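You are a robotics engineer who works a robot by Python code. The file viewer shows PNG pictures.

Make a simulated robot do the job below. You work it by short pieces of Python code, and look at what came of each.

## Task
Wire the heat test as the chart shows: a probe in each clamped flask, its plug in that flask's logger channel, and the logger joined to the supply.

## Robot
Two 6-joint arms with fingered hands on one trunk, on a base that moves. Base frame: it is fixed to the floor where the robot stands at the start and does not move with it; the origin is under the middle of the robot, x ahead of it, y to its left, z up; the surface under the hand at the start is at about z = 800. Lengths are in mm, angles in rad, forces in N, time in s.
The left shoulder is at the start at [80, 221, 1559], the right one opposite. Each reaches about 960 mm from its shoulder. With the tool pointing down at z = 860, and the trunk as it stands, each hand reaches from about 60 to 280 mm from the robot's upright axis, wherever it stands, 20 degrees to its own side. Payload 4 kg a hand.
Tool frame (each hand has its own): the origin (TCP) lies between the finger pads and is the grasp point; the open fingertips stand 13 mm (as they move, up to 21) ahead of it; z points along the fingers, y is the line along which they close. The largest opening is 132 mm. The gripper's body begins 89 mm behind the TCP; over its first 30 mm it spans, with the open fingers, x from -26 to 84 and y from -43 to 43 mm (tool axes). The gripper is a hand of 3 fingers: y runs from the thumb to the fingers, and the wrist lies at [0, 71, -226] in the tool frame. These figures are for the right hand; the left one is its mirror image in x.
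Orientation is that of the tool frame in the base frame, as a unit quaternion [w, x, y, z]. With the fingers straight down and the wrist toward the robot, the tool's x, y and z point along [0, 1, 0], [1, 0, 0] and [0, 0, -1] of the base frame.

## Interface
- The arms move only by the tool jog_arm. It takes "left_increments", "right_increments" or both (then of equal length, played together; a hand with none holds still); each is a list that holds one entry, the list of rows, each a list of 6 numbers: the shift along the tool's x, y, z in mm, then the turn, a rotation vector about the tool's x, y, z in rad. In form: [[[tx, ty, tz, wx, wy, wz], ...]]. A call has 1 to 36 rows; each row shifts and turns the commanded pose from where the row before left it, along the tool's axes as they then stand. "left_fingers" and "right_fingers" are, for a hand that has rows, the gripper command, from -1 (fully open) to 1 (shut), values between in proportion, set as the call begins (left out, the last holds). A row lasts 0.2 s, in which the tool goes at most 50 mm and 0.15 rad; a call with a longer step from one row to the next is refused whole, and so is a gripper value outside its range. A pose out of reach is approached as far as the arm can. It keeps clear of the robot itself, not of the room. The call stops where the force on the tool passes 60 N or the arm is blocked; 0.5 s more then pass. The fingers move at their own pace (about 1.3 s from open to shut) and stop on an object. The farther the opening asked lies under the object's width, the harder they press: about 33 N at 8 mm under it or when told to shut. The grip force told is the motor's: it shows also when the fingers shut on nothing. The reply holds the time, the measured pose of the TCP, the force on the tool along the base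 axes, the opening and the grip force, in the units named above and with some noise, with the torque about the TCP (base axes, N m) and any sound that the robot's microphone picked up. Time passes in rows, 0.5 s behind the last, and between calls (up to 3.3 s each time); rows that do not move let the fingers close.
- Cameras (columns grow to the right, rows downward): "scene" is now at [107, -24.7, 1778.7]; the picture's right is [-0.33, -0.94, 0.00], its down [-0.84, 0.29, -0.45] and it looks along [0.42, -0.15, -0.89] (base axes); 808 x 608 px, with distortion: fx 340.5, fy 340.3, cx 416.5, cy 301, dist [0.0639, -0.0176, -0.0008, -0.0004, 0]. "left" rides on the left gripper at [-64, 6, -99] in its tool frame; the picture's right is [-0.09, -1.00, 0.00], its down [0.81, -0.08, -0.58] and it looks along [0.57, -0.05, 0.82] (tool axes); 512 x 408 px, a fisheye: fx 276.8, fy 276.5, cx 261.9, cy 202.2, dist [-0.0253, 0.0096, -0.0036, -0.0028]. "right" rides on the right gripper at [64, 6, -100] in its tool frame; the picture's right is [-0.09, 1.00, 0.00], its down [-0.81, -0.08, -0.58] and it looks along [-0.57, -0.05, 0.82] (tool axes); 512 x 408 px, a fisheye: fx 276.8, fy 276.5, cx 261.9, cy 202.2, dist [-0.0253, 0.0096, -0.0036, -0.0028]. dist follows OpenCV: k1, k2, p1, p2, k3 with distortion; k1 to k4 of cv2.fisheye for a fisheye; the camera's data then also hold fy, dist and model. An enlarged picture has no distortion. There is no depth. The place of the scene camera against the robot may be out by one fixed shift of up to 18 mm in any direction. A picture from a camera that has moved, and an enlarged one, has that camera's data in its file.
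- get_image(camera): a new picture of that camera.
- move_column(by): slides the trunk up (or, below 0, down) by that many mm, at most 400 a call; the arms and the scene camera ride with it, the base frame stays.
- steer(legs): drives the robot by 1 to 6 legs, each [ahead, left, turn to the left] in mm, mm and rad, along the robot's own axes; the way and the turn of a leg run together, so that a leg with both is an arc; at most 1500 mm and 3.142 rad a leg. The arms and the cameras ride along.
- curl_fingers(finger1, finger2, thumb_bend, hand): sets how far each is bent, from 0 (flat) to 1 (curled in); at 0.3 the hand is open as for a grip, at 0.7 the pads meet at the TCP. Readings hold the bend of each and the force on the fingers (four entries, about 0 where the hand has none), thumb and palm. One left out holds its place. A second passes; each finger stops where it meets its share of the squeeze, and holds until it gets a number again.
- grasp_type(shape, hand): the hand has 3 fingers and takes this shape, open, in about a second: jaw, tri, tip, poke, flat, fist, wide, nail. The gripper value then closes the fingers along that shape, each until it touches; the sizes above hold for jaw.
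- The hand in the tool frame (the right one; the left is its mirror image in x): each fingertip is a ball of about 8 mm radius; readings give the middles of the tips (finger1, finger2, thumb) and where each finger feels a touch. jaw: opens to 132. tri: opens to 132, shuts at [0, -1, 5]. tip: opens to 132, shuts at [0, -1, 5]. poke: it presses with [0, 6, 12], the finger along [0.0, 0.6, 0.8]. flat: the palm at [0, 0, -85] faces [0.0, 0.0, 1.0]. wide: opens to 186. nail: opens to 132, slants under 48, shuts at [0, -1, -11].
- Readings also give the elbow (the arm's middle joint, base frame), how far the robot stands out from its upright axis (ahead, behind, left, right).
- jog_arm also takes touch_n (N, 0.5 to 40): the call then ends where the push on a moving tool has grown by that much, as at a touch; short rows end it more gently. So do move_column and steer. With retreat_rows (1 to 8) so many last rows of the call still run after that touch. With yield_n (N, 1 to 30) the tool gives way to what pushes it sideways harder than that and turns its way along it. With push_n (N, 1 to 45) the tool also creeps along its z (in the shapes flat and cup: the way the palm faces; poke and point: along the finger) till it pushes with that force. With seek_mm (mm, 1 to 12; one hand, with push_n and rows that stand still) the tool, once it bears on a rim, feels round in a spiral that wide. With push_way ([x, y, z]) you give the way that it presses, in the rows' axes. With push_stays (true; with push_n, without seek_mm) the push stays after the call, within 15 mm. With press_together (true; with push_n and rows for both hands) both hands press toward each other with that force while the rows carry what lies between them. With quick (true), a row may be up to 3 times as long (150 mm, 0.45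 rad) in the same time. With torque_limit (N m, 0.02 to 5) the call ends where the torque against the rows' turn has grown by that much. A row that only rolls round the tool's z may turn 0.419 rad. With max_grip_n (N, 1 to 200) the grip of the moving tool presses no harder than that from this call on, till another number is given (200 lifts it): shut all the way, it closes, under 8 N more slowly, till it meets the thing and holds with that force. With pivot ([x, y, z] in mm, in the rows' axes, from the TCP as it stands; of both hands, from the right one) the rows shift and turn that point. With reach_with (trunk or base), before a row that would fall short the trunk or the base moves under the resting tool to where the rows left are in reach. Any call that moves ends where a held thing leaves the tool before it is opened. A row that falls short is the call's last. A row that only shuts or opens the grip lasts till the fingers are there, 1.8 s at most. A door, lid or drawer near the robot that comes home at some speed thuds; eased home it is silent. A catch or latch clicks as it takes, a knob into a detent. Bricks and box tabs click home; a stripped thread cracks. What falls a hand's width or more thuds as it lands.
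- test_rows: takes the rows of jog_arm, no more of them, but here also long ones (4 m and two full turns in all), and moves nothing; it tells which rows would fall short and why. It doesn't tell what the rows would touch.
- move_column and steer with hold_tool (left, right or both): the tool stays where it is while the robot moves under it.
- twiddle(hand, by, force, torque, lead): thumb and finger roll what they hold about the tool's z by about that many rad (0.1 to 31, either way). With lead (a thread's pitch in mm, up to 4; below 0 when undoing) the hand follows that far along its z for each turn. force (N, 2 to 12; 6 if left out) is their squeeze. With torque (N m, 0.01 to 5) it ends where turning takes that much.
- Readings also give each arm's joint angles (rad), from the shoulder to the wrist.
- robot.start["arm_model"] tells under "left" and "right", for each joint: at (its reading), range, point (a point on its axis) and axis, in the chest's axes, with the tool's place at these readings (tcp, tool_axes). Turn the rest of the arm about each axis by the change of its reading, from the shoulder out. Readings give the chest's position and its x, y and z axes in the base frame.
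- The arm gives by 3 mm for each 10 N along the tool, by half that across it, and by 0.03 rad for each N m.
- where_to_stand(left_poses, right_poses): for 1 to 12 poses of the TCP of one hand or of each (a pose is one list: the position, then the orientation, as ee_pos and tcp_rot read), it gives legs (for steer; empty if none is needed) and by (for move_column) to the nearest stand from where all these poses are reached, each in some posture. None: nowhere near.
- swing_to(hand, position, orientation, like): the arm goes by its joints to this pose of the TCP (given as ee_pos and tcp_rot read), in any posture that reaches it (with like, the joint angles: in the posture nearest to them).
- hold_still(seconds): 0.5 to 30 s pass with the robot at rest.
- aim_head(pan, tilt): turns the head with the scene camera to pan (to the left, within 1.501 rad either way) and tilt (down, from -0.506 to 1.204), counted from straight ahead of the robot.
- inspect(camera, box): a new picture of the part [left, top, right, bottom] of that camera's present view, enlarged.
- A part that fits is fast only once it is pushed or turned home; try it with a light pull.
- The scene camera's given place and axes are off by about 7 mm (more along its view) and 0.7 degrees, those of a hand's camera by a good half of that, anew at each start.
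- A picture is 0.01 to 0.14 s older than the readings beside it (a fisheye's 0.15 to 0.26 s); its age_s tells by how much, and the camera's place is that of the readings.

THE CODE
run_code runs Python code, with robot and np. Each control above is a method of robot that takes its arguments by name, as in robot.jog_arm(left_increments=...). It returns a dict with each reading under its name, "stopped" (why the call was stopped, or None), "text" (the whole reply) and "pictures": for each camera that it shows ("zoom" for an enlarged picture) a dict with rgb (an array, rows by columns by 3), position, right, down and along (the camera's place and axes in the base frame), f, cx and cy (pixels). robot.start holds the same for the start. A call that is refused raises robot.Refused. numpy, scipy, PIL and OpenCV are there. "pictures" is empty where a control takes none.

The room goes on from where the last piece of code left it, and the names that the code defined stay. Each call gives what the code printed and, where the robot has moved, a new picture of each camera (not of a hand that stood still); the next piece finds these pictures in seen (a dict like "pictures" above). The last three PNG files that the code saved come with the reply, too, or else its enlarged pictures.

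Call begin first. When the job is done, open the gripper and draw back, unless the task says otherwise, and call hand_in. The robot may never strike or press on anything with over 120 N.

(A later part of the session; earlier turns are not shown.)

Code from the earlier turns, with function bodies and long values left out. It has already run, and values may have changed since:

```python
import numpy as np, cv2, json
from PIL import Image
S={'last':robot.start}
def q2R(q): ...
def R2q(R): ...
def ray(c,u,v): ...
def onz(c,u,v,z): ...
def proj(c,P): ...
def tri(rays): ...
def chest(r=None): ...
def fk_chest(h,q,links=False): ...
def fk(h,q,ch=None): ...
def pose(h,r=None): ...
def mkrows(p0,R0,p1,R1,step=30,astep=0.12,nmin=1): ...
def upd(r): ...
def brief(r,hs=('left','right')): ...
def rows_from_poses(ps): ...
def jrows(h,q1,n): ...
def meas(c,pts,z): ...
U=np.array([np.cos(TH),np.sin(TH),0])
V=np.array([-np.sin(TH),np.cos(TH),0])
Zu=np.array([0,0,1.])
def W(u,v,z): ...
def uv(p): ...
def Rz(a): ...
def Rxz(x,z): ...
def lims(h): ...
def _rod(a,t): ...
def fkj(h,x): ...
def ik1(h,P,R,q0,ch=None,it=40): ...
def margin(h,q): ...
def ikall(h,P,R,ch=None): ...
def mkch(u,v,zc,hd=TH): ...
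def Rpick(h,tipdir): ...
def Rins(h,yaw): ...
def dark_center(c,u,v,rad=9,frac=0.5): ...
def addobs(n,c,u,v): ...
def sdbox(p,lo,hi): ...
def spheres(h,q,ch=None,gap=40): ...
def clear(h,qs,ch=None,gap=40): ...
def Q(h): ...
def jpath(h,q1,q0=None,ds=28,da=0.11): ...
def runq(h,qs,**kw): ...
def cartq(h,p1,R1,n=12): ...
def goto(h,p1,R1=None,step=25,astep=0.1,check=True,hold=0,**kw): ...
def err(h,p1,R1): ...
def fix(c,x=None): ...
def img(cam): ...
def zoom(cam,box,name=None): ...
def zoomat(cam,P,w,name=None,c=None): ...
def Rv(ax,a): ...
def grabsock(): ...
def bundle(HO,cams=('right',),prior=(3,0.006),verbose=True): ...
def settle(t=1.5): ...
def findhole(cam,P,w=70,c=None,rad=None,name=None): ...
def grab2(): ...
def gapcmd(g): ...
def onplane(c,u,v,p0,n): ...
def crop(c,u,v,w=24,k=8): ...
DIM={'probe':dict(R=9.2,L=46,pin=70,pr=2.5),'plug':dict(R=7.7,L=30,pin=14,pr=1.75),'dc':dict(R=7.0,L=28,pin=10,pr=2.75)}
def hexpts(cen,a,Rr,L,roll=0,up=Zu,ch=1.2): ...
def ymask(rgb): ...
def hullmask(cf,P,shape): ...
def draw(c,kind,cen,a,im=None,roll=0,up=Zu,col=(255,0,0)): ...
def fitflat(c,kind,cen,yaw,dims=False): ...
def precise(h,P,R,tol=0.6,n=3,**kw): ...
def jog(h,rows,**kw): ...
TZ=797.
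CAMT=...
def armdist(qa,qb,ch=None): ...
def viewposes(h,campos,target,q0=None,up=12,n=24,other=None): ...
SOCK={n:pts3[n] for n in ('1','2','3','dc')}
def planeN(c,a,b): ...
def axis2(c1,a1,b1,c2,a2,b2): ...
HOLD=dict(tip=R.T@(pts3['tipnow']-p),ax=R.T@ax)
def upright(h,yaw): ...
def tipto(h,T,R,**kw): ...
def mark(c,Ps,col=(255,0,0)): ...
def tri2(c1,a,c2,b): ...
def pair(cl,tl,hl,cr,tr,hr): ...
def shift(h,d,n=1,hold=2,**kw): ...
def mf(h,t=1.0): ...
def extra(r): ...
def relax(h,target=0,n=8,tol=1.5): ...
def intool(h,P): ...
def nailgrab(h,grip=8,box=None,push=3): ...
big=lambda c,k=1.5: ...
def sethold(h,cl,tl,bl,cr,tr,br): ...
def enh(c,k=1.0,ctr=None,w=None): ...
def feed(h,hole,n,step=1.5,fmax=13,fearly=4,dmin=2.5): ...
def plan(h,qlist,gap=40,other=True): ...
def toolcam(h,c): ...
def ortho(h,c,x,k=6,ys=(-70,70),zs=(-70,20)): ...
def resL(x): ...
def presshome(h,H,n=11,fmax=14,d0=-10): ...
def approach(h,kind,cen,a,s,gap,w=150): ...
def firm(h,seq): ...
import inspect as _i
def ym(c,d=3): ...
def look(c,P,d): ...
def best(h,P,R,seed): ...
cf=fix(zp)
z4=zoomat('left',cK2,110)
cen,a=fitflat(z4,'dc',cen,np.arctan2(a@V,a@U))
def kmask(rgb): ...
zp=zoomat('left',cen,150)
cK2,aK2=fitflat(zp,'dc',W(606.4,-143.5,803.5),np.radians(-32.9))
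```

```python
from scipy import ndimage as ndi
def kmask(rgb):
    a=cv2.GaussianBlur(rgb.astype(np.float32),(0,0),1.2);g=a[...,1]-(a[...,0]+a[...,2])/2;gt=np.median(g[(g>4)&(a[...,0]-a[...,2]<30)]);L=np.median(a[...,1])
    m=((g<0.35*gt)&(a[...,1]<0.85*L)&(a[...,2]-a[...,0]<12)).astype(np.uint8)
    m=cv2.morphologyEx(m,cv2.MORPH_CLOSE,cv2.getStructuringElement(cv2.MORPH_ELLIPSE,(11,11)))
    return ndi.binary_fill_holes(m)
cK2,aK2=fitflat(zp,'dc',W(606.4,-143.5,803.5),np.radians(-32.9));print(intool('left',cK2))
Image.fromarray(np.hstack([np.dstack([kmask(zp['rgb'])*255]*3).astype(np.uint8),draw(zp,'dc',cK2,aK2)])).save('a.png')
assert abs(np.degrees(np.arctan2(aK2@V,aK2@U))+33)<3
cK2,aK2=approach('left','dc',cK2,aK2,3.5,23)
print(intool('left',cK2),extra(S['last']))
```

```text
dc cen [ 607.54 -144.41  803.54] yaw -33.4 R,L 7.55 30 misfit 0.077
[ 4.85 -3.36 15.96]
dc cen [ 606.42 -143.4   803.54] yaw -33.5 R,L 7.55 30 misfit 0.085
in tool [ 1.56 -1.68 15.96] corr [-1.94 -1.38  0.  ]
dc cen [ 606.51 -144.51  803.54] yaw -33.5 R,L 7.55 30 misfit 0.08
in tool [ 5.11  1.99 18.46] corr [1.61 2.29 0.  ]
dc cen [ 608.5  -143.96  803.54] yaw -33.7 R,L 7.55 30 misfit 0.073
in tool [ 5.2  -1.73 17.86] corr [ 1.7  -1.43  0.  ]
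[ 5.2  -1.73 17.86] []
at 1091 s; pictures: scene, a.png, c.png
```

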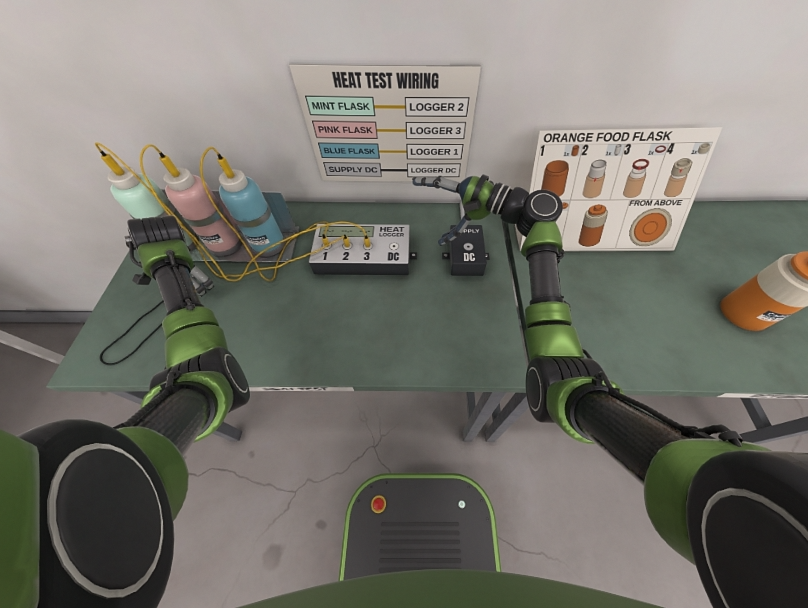

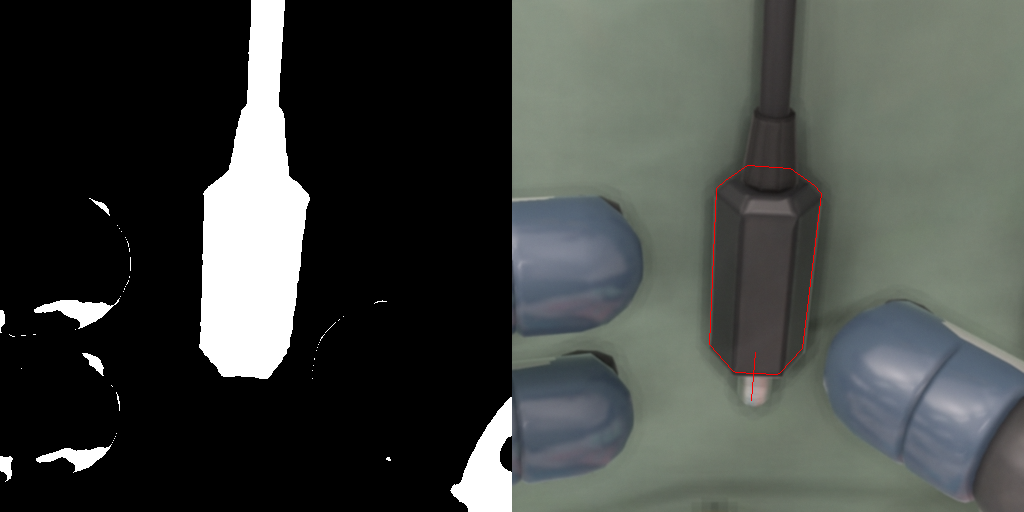

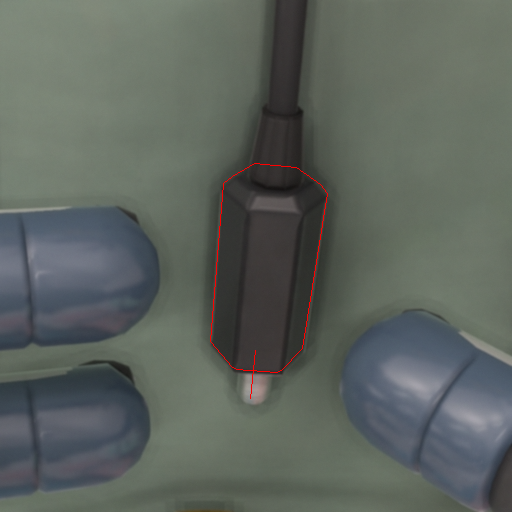

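```python
def centre(h,kind,cen,a,s,k=0.4,n=5,tol=0.9):
    sx=-1 if h=='right' else 1
    for it in range(n+1):
        r=settle(1.5);zp=zoomat(h,cen,150);cen,a=fitflat(zp,kind,cen,np.arctan2(a@V,a@U));e=intool(h,cen)
        d=np.array([e[0]-sx*s,e[1]+0.3,0]);print('in tool',e,'corr',d)
        if np.abs(d).max()<tol or it==n: break
        r=jog(h,[list(d*k)+[0,0,0],[0]*6,[0]*6])
    Image.fromarray(draw(zp,kind,cen,a)).save('c.png');return cen,a
cK2,aK2=centre('left','dc',cK2,aK2,3.2)
```

```text
dc cen [ 608.47 -143.92  803.54] yaw -33.4 R,L 7.55 30 misfit 0.079
in tool [ 5.15 -1.75 17.86] corr [ 1.95 -1.45  0.  ]
dc cen [ 607.18 -144.61  803.54] yaw -33.2 R,L 7.55 30 misfit 0.079
in tool [ 3.22 -0.04 17.96] corr [0.02 0.26 0.  ]
at 1094 s; pictures: scene, c.png
```

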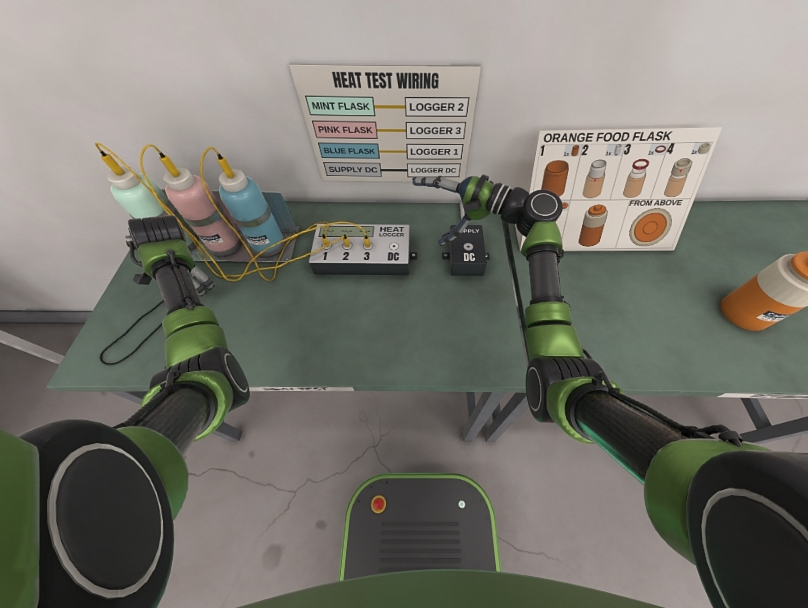

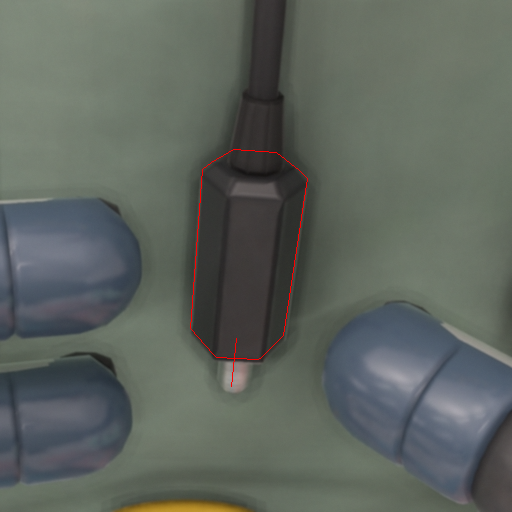

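```python
nailgrab('left');firm('left',((12,2),(12,6)))
```

```text
down [ 604.26 -144.64  798.5 ] [0.0, 0.0, 0.0, 0.0, 2.0, 0.0]
shut [ 604.25 -141.03  797.9 ] 11.0 4.7 [[-11.8, 13.5, -11.4], [12.1, 12.8, -10.5], [-0.8, -14.4, -13.0]] [2.8, 1.9, 0.0, 0.0, 5.0, 0.0]
None
lift [ 604.46 -144.07  807.3 ] 7.4 8.2 [[-11.9, 12.0, -10.8], [12.1, 12.8, -10.9], [-0.3, -11.3, -13.6]] [3.1, 2.8, 0.0, 0.0, 5.6, 0.0] [[-9.4, 5.8, -5.4], [12.0, 6.0, -3.8], [-0.5, -4.8, -9.2]]
6.4 11.9 [[-11.9, 12.0, -10.8], [12.1, 12.8, -10.9], [0.2, -11.2, -12.3]] [5.1, 5.1, 0.1, 0.0, 10.1, 0.1] [[-10.7, 5.3, -3.5], [11.1, 5.9, -4.2], [-0.2, -5.1, -9.0]]
6.5 12.5 [[-11.9, 12.0, -10.8], [12.1, 12.8, -10.9], [0.2, -11.2, -12.3]] [5.3, 5.3, 0.1, 0.0, 10.3, 0.0] [[-10.1, 6.4, -3.7], [10.4, 5.8, -4.1], [-0.2, -5.0, -9.4]]
at 1116 s; pictures: scene, left, a.png, b.png
```

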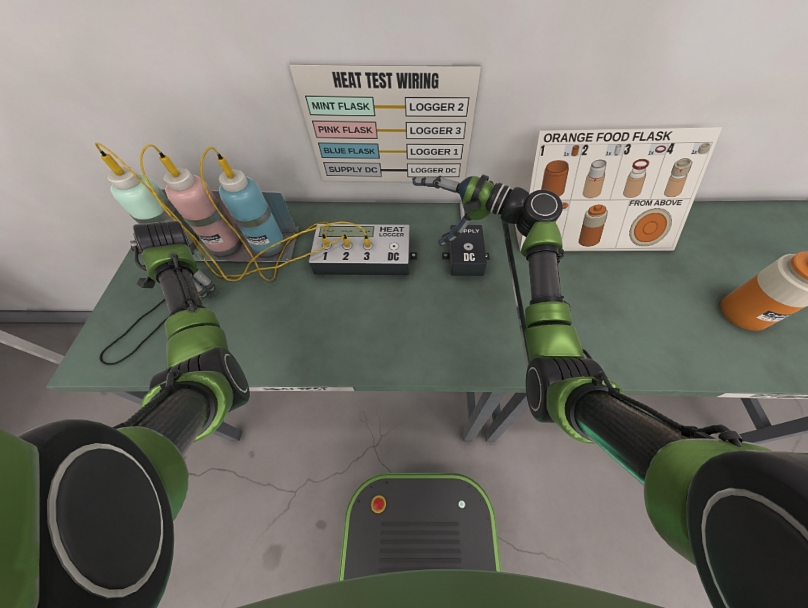

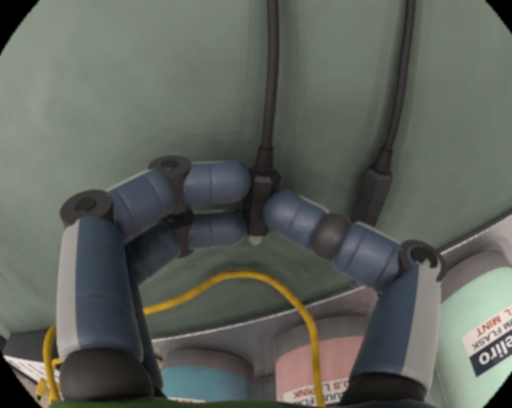

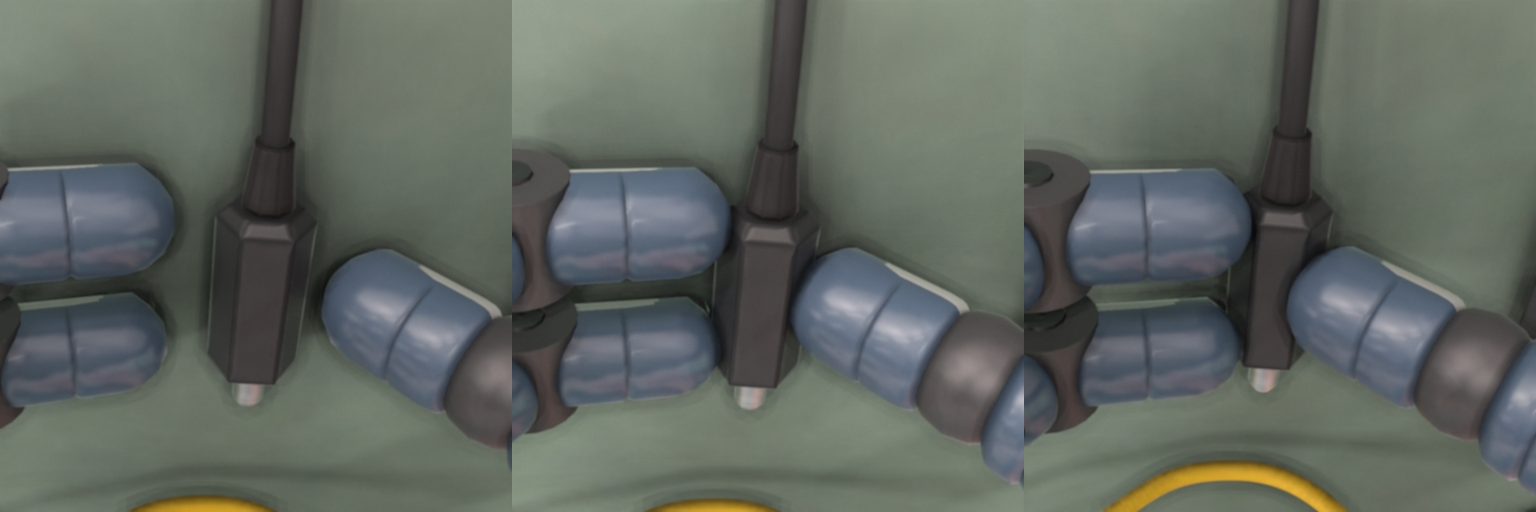

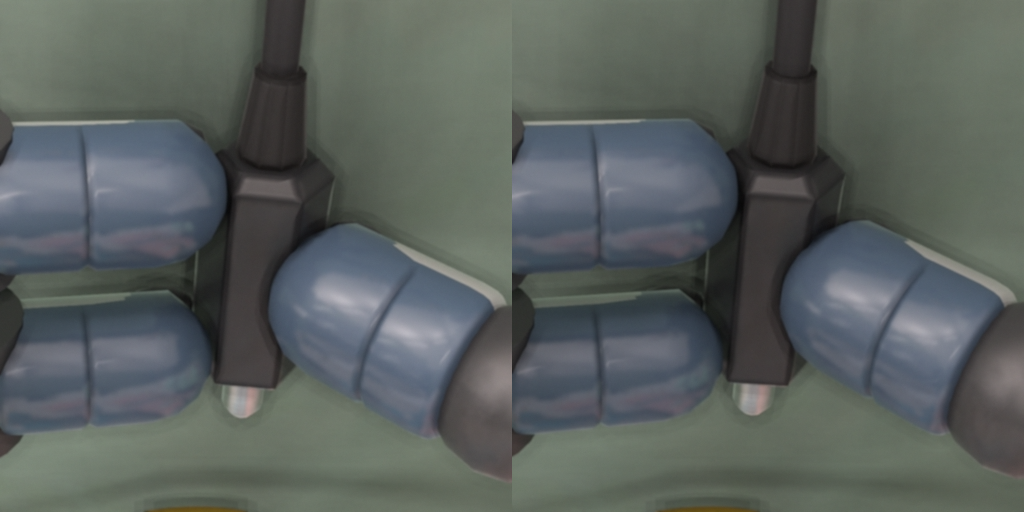

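```python
p,R=pose('left')
r=goto('left',p+[0,0,25],R,step=6)
r=goto('left',W(520,-150,860),R,step=10,hold=2);print(extra(r),r['left_finger_gap'])
qR0=Q('right').copy()
qa=np.array([-0.05,0.2,0,1.8,1.54,-1.11,2.02]);qb=np.array([-0.75,-0.1,0,2.0,1.54,-1.11,2.02])
for q in (qa,qb): print(uv(fk('right',q)[0]))
qsR=plan('right',[qa,qb],gap=130)
q=Q('left')
for (u_,v_,yaw) in ((450,-300,-40),(440,-500,-50),(440,-700,-65),(440,-850,-80),(440,-920,-85)):
    q=best('left',W(u_,v_,880),Rpick('left',Rz(np.radians(yaw))@U),q);print('  armdist',round(armdist(q,qb)))
```

```text
[] 6.5
[ 589.48 -697.13 1025.64]
[ 234.78 -492.75  966.15]
22 rows; clear {'supply': (59, 'k1', 0)} arms 15 margin 0.57
[ 0.39  0.04  0.    2.08 -0.3  -1.49 -2.74] 0.0 0.26
  armdist 11
[-0.16 -0.07  0.    2.2  -0.51 -1.62 -2.45] 0.0 0.36
  armdist -37
[-0.66  0.1   0.    2.01 -0.61 -1.71 -2.27] 0.02 0.3
  armdist -56
[-0.89  0.32  0.    1.71 -0.6  -1.63 -2.24] 0.0 0.38
  armdist -51
[-0.97  0.45  0.    1.52 -0.59 -1.57 -2.21] 0.0 0.44
  armdist -12
at 1120 s; pictures: scene, left
```

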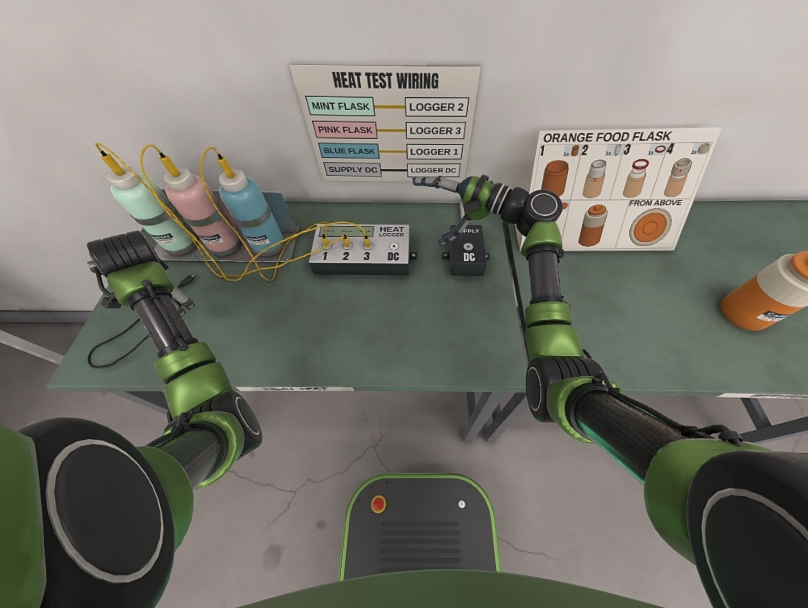

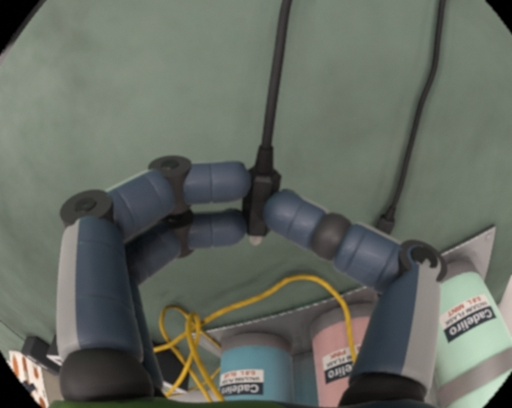

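```python
qa=np.array([0.1,0.1,0,1.9,1.54,-1.11,2.02]);qb=np.array([0.8,-0.1,0,2.1,1.54,-1.11,2.02])
for q in (qa,qb): print(uv(fk('right',q)[0]))
qsR=plan('right',[qa,qb],gap=130)
q=Q('left');wps=[]
for (u_,v_,yaw) in ((460,-300,-40),(440,-500,-50),(440,-700,-65),(440,-850,-80),(440,-920,-85)):
    q=best('left',W(u_,v_,870),Rpick('left',Rz(np.radians(yaw))@U),q);print('  armdist',round(armdist(q,qb)));wps.append(q)
```

```text
[ 582.99 -773.91 1016.35]
[  514.32 -1088.83  1008.98]
18 rows; clear {'supply': (59, 'k1', 0)} arms 395 margin 0.47
[ 0.38  0.05  0.    2.04 -0.31 -1.46 -2.72] 0.0 0.28
  armdist 316
[-0.16 -0.08  0.    2.18 -0.51 -1.6  -2.43] 0.0 0.38
  armdist 291
[-0.66  0.09  0.    1.99 -0.61 -1.69 -2.25] 0.02 0.32
  armdist 230
[-0.89  0.31  0.    1.7  -0.6  -1.61 -2.23] 0.0 0.4
  armdist 163
[-0.97  0.44  0.    1.5  -0.59 -1.55 -2.2 ] 0.0 0.46
  armdist 119
at 1120 s; pictures: none, as the robot has not moved
```

```python
r=runq('right',qsR);print(extra(r),np.round(Q('right'),2))
for (u_,v_,yaw) in ((460,-300,-40),(440,-500,-50),(440,-700,-65)):
    r=goto('left',W(u_,v_,870),Rpick('left',Rz(np.radians(yaw))@U),step=14);print(extra(r),r['left_finger_gap'],r['left_ft_force'])
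r=settle(1.0)
z=zoom('scene',[70,200,470,420],'a.png')
```

```text
[] [ 0.8  -0.09  0.    2.09  1.54 -1.11  2.02]
[] 6.4 [-0.5, 0.4, 0.1]
[] 6.6 [-0.1, 0.8, -0.2]
[] 6.6 [0.7, -0.5, 0.1]
at 1136 s; pictures: scene, right, left, a.png
```

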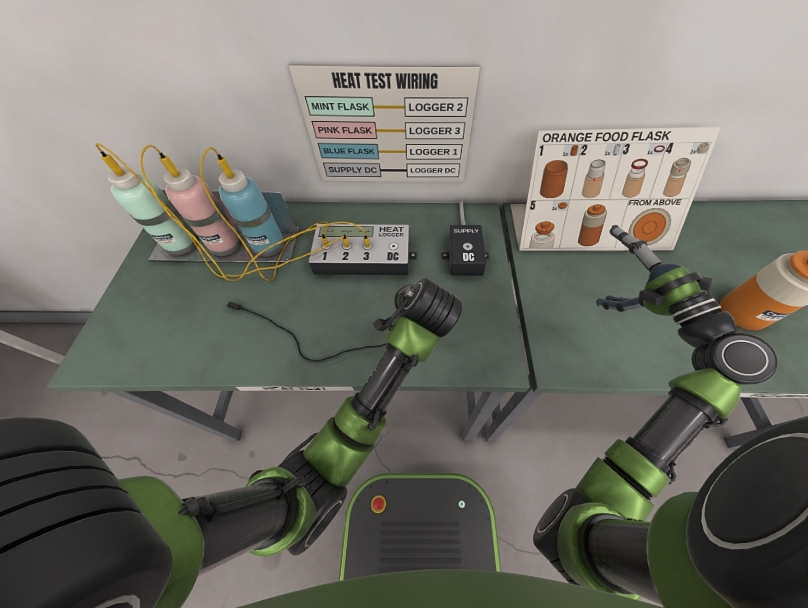

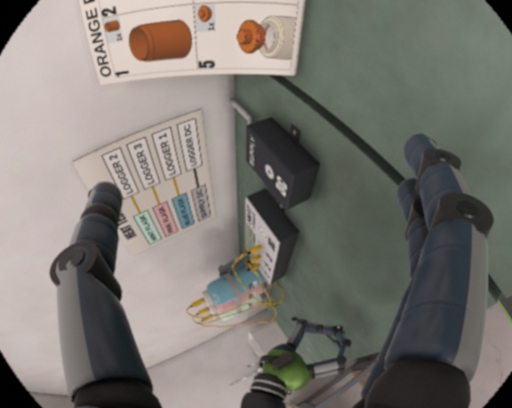

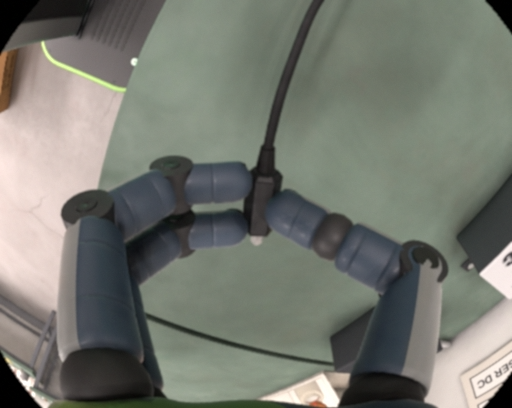

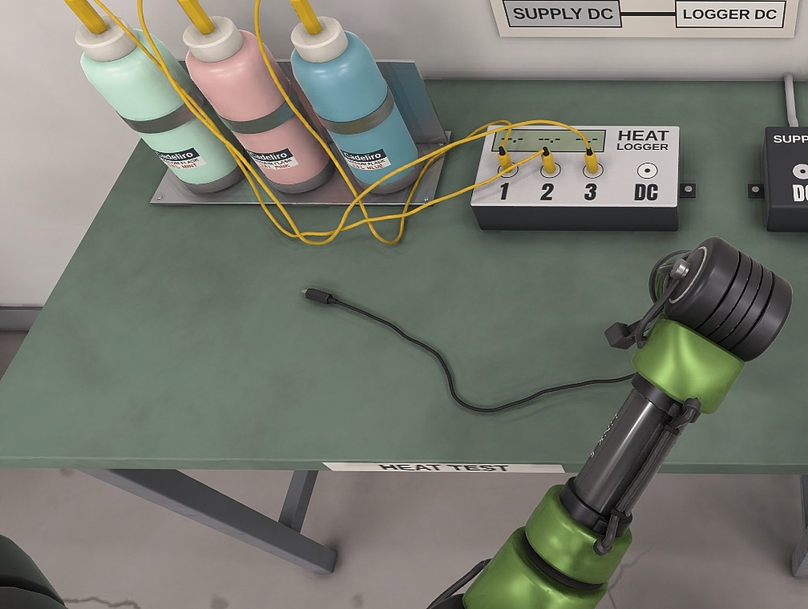

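```python
for (u_,v_,yaw) in ((470,-850,-80),(490,-940,-85)):
    r=goto('left',W(u_,v_,860),Rpick('left',Rz(np.radians(yaw))@U),step=12);print(extra(r),r['left_finger_gap'],r['left_ft_force'],round(armdist(Q('left'),Q('right'))))
r=settle(1.0)
z=zoom('scene',[220,200,560,420],'a.png')
```

```text
[] 6.8 [0.3, 0.7, 0.0] 175
[] 6.8 [-0.2, -0.4, -0.7] 95
at 1142 s; pictures: scene, left, a.png
```

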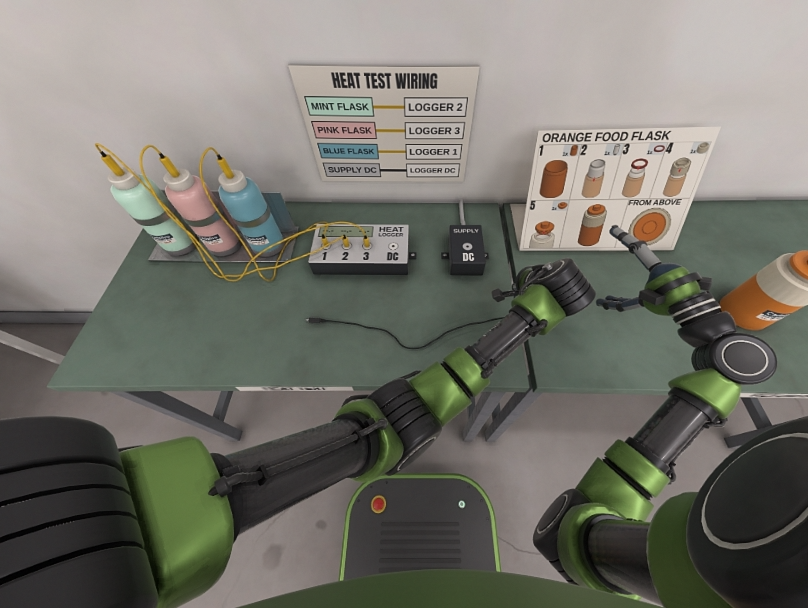

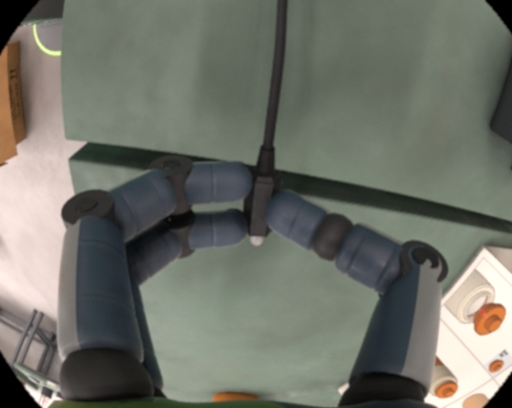

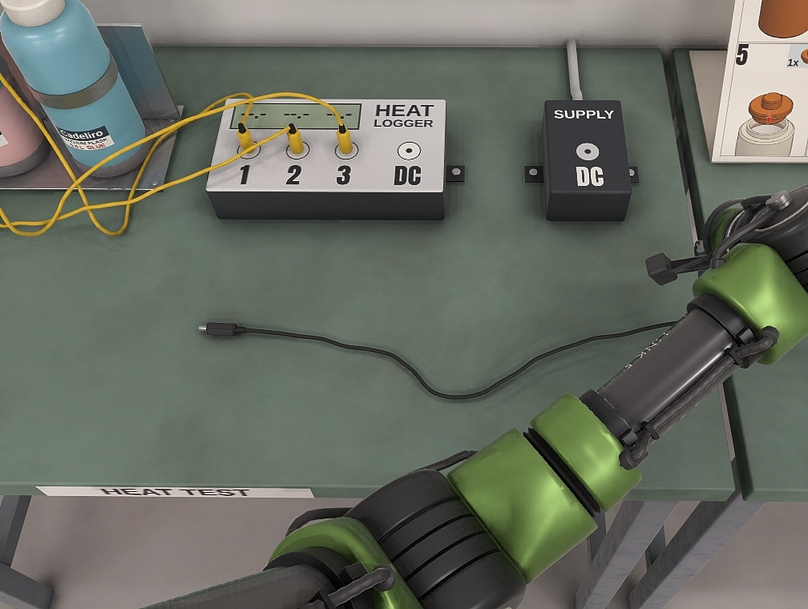

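```python
c_=fix(z);cK1=onz(c_,220,329,803.5);tp=onz(c_,199,328,803.5);aK1=(tp-cK1)/np.linalg.norm(tp-cK1);print(uv(cK1),np.degrees(np.arctan2(aK1@V,aK1@U)))
Hd=SOCK['dc'].copy()
qA=best('left',W(500,-850,960),Rpick('left',Rz(np.radians(-70))@U),Q('left'))
for yaw in (0,0.1,0.2):
    qI=best('left',Hd+[0,0,45],Rins('left',yaw),[-0.2,0.12,0,1.3,1.9,-0.4,-0.35])
qB=best('left',W(640,-655,980),Rins('left',0.1),qI)
qs=plan('left',[qA,qB],gap=20)
for q in qs[::2]:
    p,R=fk('left',q)[:2];print(uv(p).round(),'z',np.round(uv(R[:,2]),2),'cable',np.round(uv(-R[:,0]),2),np.round(q,2))
```

```text
[ 515.04 -450.33  803.5 ] 86.89088514498101
[-0.8   0.53  0.    1.63 -0.64 -1.78 -2.25] 0.0 0.23
[-0.18  0.14  0.    1.34  1.72 -0.53 -0.17] 0.0 1.14
[-0.24  0.14  0.    1.35  1.79 -0.38 -0.23] 0.01 1.08
[-0.29  0.14  0.    1.34  1.95 -0.23 -0.39] 0.0 0.91
[-0.32 -0.06  0.    1.81  1.02 -0.34  0.58] 0.01 0.76
44 rows; clear {'table': (51, 'f2', 0), 'slack2': (34, 'k1', 43)} arms 86 margin 0.23
[ 485. -942.  861.] z [ 0. -0. -1.] cable [-0.08  1.   -0.  ] [-0.92  0.56  0.    1.28 -0.58 -1.43 -2.18]
[ 497. -907.  902.] z [ 0.01  0.01 -1.  ] cable [-0.18  0.98  0.01] [-0.87  0.54  0.    1.42 -0.6  -1.57 -2.21]
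[ 501. -870.  941.] z [ 0.    0.01 -1.  ] cable [-0.29  0.96  0.  ] [-0.83  0.53  0.    1.56 -0.63 -1.71 -2.24]
[ 506. -861.  951.] z [ 0.02 -0.1  -0.99] cable [-0.38  0.92 -0.1 ] [-0.79  0.51  0.    1.64 -0.58 -1.73 -2.15]
[ 517. -883.  939.] z [ 0.05 -0.3  -0.95] cable [-0.45  0.85 -0.29] [-0.75  0.47  0.    1.65 -0.47 -1.63 -1.97]
[ 525. -903.  934.] z [ 0.08 -0.48 -0.88] cable [-0.52  0.73 -0.44] [-0.72  0.43  0.    1.66 -0.37 -1.54 -1.79]
[ 532. -919.  936.] z [ 0.11 -0.63 -0.77] cable [-0.59  0.58 -0.56] [-0.69  0.4   0.    1.67 -0.26 -1.45 -1.61]
[ 539. -931.  942.] z [ 0.15 -0.76 -0.64] cable [-0.66  0.4  -0.64] [-0.66  0.36  0.    1.68 -0.17 -1.37 -1.45]
[ 547. -938.  953.] z [ 0.2  -0.85 -0.49] cable [-0.72  0.21 -0.66] [-0.64  0.33  0.    1.69 -0.08 -1.29 -1.29]
[ 555. -939.  967.] z [ 0.26 -0.9  -0.34] cable [-0.77  0.02 -0.64] [-0.61  0.3   0.    1.7   0.02 -1.21 -1.14]
[ 564. -935.  981.] z [ 0.33 -0.92 -0.19] cable [-0.8  -0.17 -0.57] [-0.58  0.27  0.    1.71  0.1  -1.13 -0.99]
[ 574. -926.  995.] z [ 0.41 -0.91 -0.05] cable [-0.82 -0.34 -0.46] [-0.56  0.24  0.    1.72  0.19 -1.06 -0.84]
[ 585. -911. 1009.] z [ 0.49 -0.87  0.07] cable [-0.81 -0.49 -0.32] [-0.54  0.21  0.    1.73  0.27 -0.99 -0.7 ]
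[ 596. -892. 1020.] z [ 0.58 -0.8   0.17] cable [-0.78 -0.6  -0.15] [-0.51  0.18  0.    1.74  0.36 -0.91 -0.56]
[ 606. -869. 1028.] z [ 0.67 -0.7   0.25] cable [-0.73 -0.68  0.04] [-0.49  0.15  0.    1.75  0.44 -0.84 -0.42]
[ 617. -843. 1033.] z [ 0.75 -0.59  0.3 ] cable [-0.66 -0.71  0.23] [-0.46  0.12  0.    1.75  0.52 -0.77 -0.28]
[ 625. -815. 1034.] z [ 0.82 -0.48  0.32] cable [-0.57 -0.71  0.42] [-0.44  0.09  0.    1.76  0.6  -0.7  -0.14]
[ 633. -785. 1032.] z [ 0.88 -0.35  0.31] cable [-0.47 -0.65  0.59] [-0.42  0.06  0.    1.77  0.67 -0.64 -0.01]
[ 638. -755. 1026.] z [ 0.93 -0.23  0.28] cable [-0.36 -0.56  0.74] [-0.39  0.04  0.    1.78  0.75 -0.57  0.12]
[ 642. -725. 1016.] z [ 0.97 -0.12  0.22] cable [-0.25 -0.43  0.87] [-0.37  0.01  0.    1.79  0.83 -0.5   0.25]
[ 643. -695. 1004.] z [ 0.99 -0.02  0.14] cable [-0.14 -0.27  0.95] [-0.35 -0.02  0.    1.8   0.91 -0.44  0.38]
[ 642. -668.  988.] z [1.   0.07 0.05] cable [-0.04 -0.1   0.99] [-0.33 -0.04  0.    1.8   0.98 -0.37  0.51]
at 1142 s; pictures: none, as the robot has not moved
```

```python
qs=[Q('left')]
for q in (qA,qB): qs+=jpath('left',q,qs[-1],ds=20,da=0.08)[1:]
r=runq('left',qs[:31]);print(extra(r),r['left_finger_gap']);i1=img('scene')['rgb'];l1=img('left')['rgb']
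r=runq('left',qs[30:]);print(extra(r),r['left_finger_gap'],np.round(Q('left'),2));r=settle(1.0)
z=zoom('scene',[260,180,600,420],'a.png');Image.fromarray(i1).save('b.png')
```

```text
[] 6.8
[] 6.7 [-0.31 -0.05  0.    1.8   1.05 -0.34  0.55]
at 1156 s; pictures: scene, left, a.png, b.png
```

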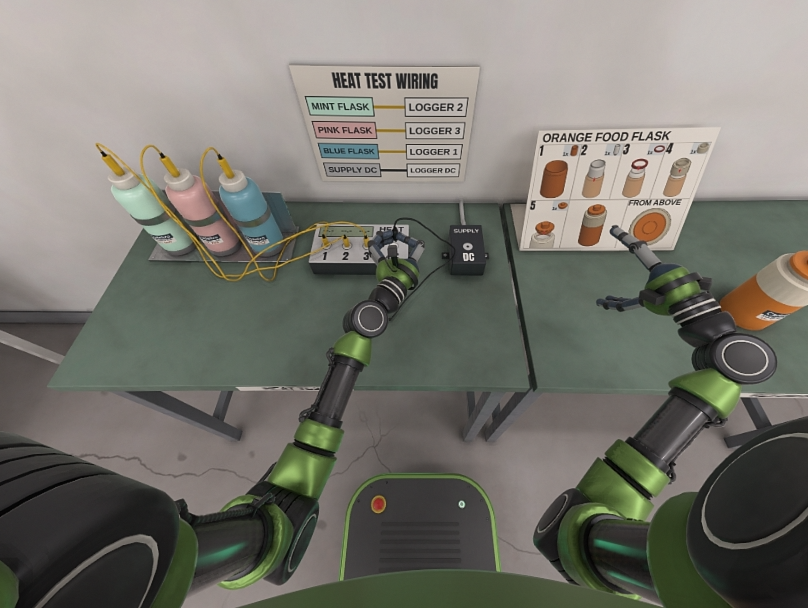

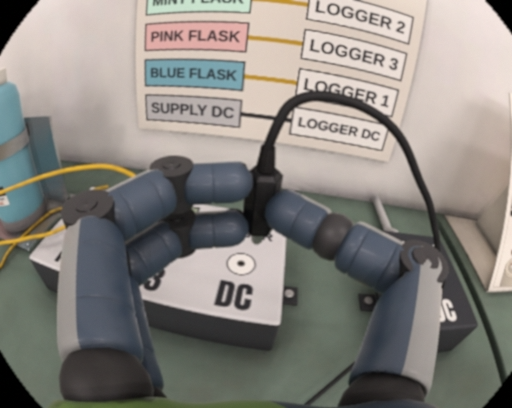

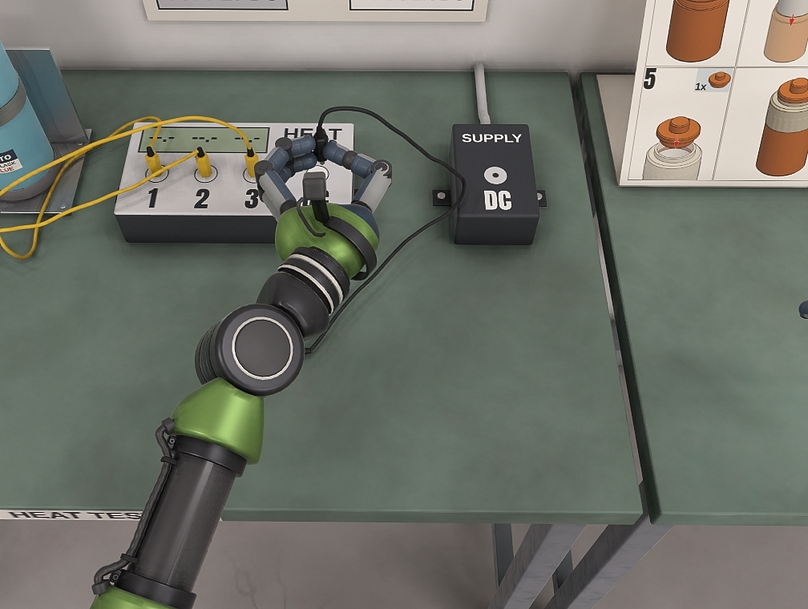

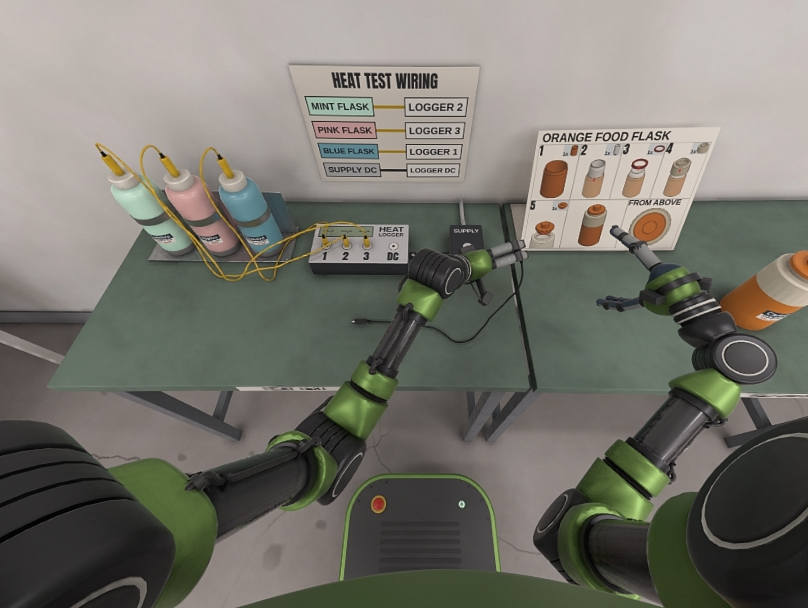

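```python
HOLD.update(tip=np.array([29.,0,-4.5]),ax=np.array([1.,0,0]))
Ri=Rins('left',0.1)
r=goto('left',Hd+[0,0,50]-Ri@HOLD['tip'],Ri,step=10);r=tipto('left',Hd+[0,0,22],Ri,step=6);r=settle(1.5)
print(uv(pose('left')[0]),r['left_finger_gap'])
t_,M_=CAMT['right'];p_,R_=fk('right',qR0)[:2];print('old cam',uv(p_+R_@t_),'tool axes',np.round([uv(R_[:,i]) for i in range(3)],2))
for cp in (W(715,-860,980),W(730,-850,1000)):
    for o in viewposes('right',cp,Hd+[0,0,20],q0=qR0,up=16): print(uv(cp),o[0],np.round(o[1],2),o[2:],round(armdist(Q('left'),o[1])))
z=zoom('scene',[330,180,530,340],'a.png')
```

```text
[ 718.88 -641.91  907.1 ] 6.8
old cam [ 721.68 -847.17 1030.86] tool axes [[ 0.88 -0.43 -0.21]
 [-0.4  -0.44 -0.8 ]
 [ 0.25  0.79 -0.56]]
[ 715. -860.  980.] -165 [-0.05  0.68  0.    1.16  0.56 -1.17 -2.73] (0.28, 75, array([ 721., -744.,  954.])) 17
[ 715. -860.  980.] -150 [-0.06  0.79  0.    0.99  0.47 -1.25 -2.53] (0.47, 64, array([ 728., -745.,  951.])) 21
[ 715. -860.  980.] -135 [-0.05  0.93  0.    0.73  0.42 -1.31 -2.38] (0.63, 44, array([ 734., -747.,  947.])) 26
[ 715. -860.  980.] 75 [ 0.1   0.63  0.    0.71  1.83 -1.71  0.9 ] (0.3, -24, array([ 687., -759.,  924.])) 1
[ 715. -860.  980.] 90 [ 0.09  0.51  0.    0.98  1.84 -1.48  1.23] (0.52, -18, array([ 686., -756.,  930.])) -3
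[ 715. -860.  980.] 105 [ 0.07  0.45  0.    1.16  1.76 -1.27  1.54] (0.73, -5, array([ 687., -753.,  937.])) -2
[ 715. -860.  980.] 120 [ 0.04  0.42  0.    1.28  1.61 -1.1   1.88] (0.91, 11, array([ 690., -750.,  943.])) -2
[ 715. -860.  980.] 135 [ 0.02  0.42  0.    1.36  1.38 -0.98  2.26] (0.74, 27, array([ 694., -747.,  948.])) 0
[ 715. -860.  980.] 150 [-0.01  0.46  0.    1.38  1.12 -0.95  2.65] (0.35, 44, array([ 700., -746.,  952.])) 3
[ 730. -850. 1000.] -165 [-0.08  0.76  0.    1.1   0.5  -1.21 -2.78] (0.22, 80, array([ 728., -737.,  963.])) 28
[ 730. -850. 1000.] -150 [-0.09  0.87  0.    0.9   0.41 -1.28 -2.59] (0.42, 79, array([ 735., -738.,  961.])) 33
[ 730. -850. 1000.] -135 [-0.09  1.04  0.    0.58  0.35 -1.29 -2.43] (0.54, 58, array([ 741., -740.,  957.])) 38
[ 730. -850. 1000.] 75 [ 0.09  0.71  0.    0.67  1.74 -1.75  0.93] (0.26, -6, array([ 695., -757.,  935.])) -2
[ 730. -850. 1000.] 90 [ 0.08  0.58  0.    0.95  1.74 -1.53  1.28] (0.47, 0, array([ 694., -753.,  941.])) -5
[ 730. -850. 1000.] 105 [ 0.06  0.52  0.    1.13  1.66 -1.34  1.59] (0.67, 12, array([ 695., -750.,  947.])) -1
[ 730. -850. 1000.] 120 [ 0.03  0.49  0.    1.25  1.51 -1.17  1.92] (0.83, 26, array([ 697., -746.,  953.])) 6
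[ 730. -850. 1000.] 135 [ 0.    0.49  0.    1.32  1.3  -1.07  2.27] (0.73, 38, array([ 702., -743.,  958.])) 9
[ 730. -850. 1000.] 150 [-0.03  0.53  0.    1.34  1.06 -1.03  2.64] (0.36, 54, array([ 707., -740.,  961.])) 13
at 1163 s; pictures: scene, left, a.png
```

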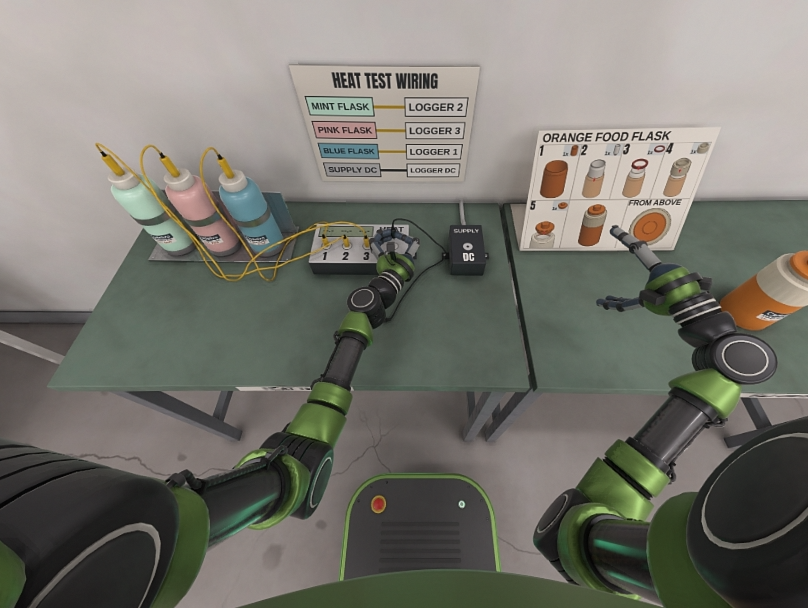

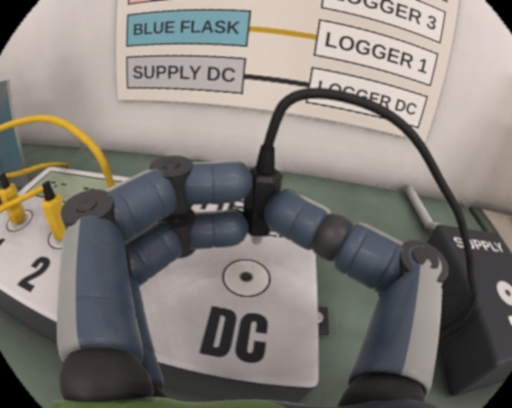

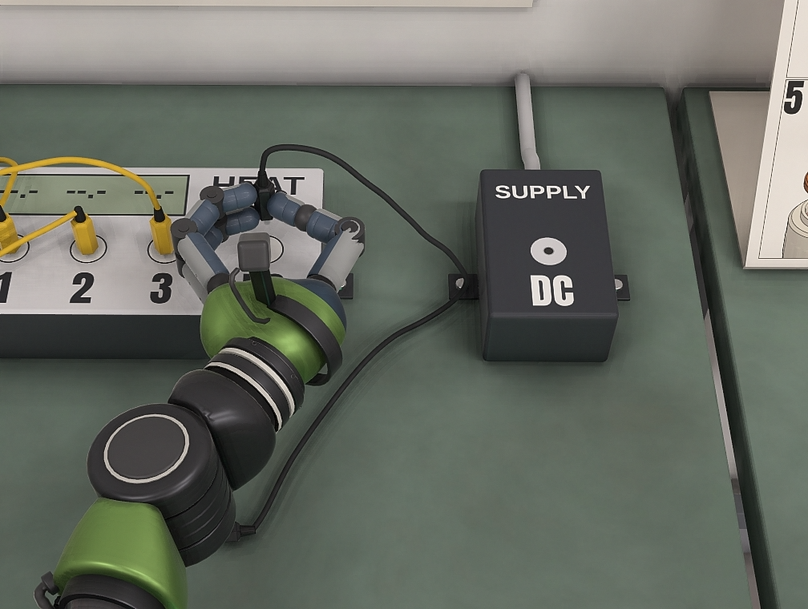

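```python
p_,R_=fk('right',qR0)[:2]
qv=best('right',p_-70*V-8*Zu,R_,qR0)
qs=plan('right',[qv],gap=130);c_=clear('right',qs,gap=130)
assert min([v[0] for v in c_.values()]+[80])>25
r=runq('right',qs);r=settle(1.5);print(extra(r),uv(pose('right')[0]))
zl=zoomat('left',Hd+[0,0,32],100);zr=zoomat('right',Hd+[0,0,32],100)
Image.fromarray(np.hstack([zl['rgb'],zr['rgb']])).save('a.png')
```

```text
[ 0.15  0.47  0.    1.32  1.59 -1.23  1.99] 0.05 0.77
14 rows; clear {'supply': (51, 'f1', 11), 'stand': (33, 'cam', 11)} arms 86 margin 0.47
[] [ 696.99 -808.44  982.1 ]
at 1168 s; pictures: scene, right, a.png
```

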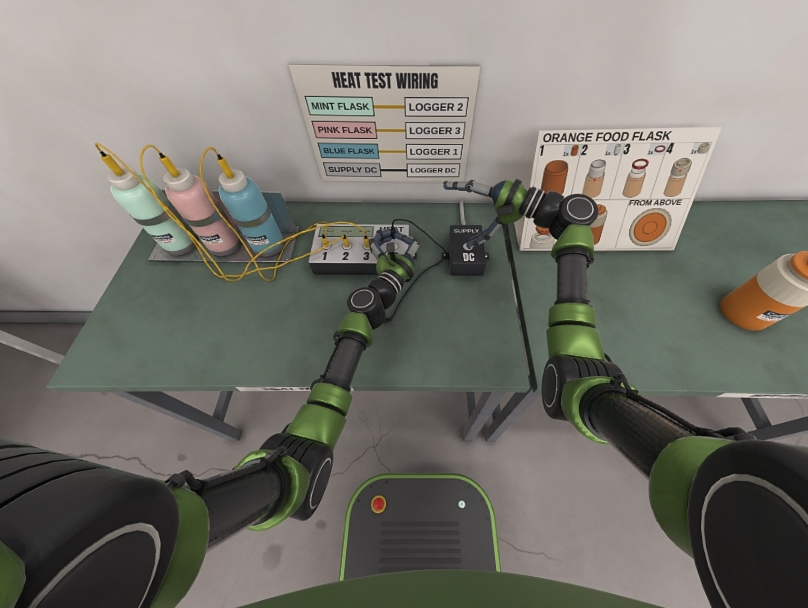

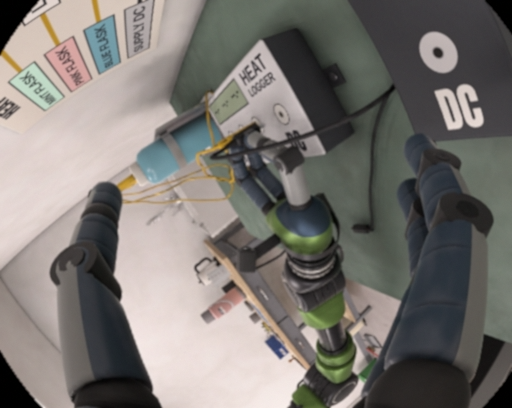

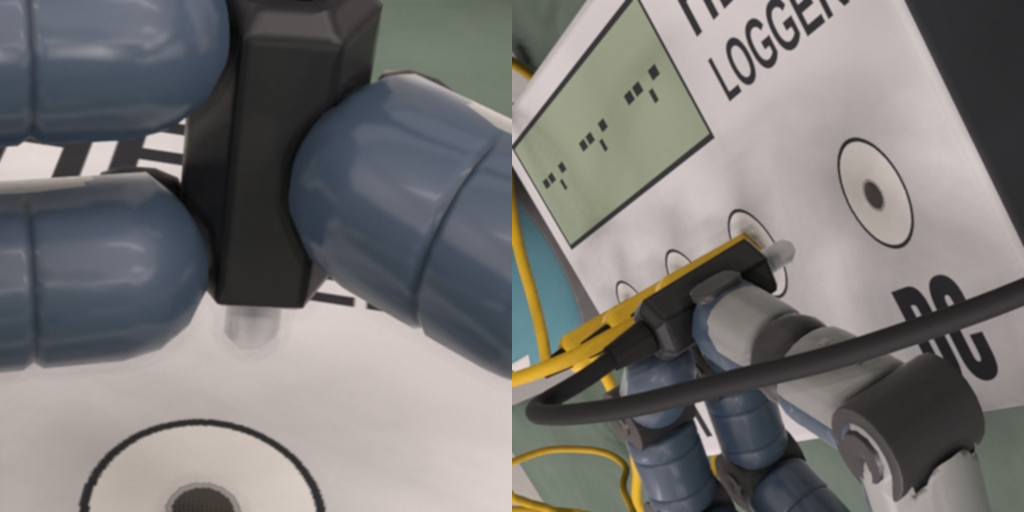

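```python
zl=zoomat('left',Hd+[0,0,35],170);zr=zoomat('right',Hd+[0,0,35],85)
def big(c,k=1.0):
    a=np.clip(255*(c['rgb']/255.)**0.75,0,255).astype(np.uint8);return cv2.resize(a,None,fx=2,fy=2,interpolation=cv2.INTER_CUBIC)
Image.fromarray(big(zl)).save('a.png');Image.fromarray(big(zr)).save('b.png')
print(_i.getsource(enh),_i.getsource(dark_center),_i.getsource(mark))
```

```text
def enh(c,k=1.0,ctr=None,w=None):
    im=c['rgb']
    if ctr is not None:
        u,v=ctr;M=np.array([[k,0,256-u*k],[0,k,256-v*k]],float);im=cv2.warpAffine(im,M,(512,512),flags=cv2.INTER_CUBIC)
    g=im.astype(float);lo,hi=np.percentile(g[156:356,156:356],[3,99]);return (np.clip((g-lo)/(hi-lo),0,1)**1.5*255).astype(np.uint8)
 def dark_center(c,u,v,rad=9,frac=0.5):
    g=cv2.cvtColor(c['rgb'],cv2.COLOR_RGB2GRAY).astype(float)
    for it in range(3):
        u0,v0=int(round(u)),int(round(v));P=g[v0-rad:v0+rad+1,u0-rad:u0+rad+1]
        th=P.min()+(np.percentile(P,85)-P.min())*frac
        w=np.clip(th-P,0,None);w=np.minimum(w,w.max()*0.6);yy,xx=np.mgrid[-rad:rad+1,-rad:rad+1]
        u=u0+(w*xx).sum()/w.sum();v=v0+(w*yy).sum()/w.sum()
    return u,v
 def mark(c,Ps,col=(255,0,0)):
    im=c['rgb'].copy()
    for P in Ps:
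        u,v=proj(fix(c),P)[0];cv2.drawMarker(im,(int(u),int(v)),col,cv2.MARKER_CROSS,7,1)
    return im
at 1168 s; pictures: a.png, b.png
```

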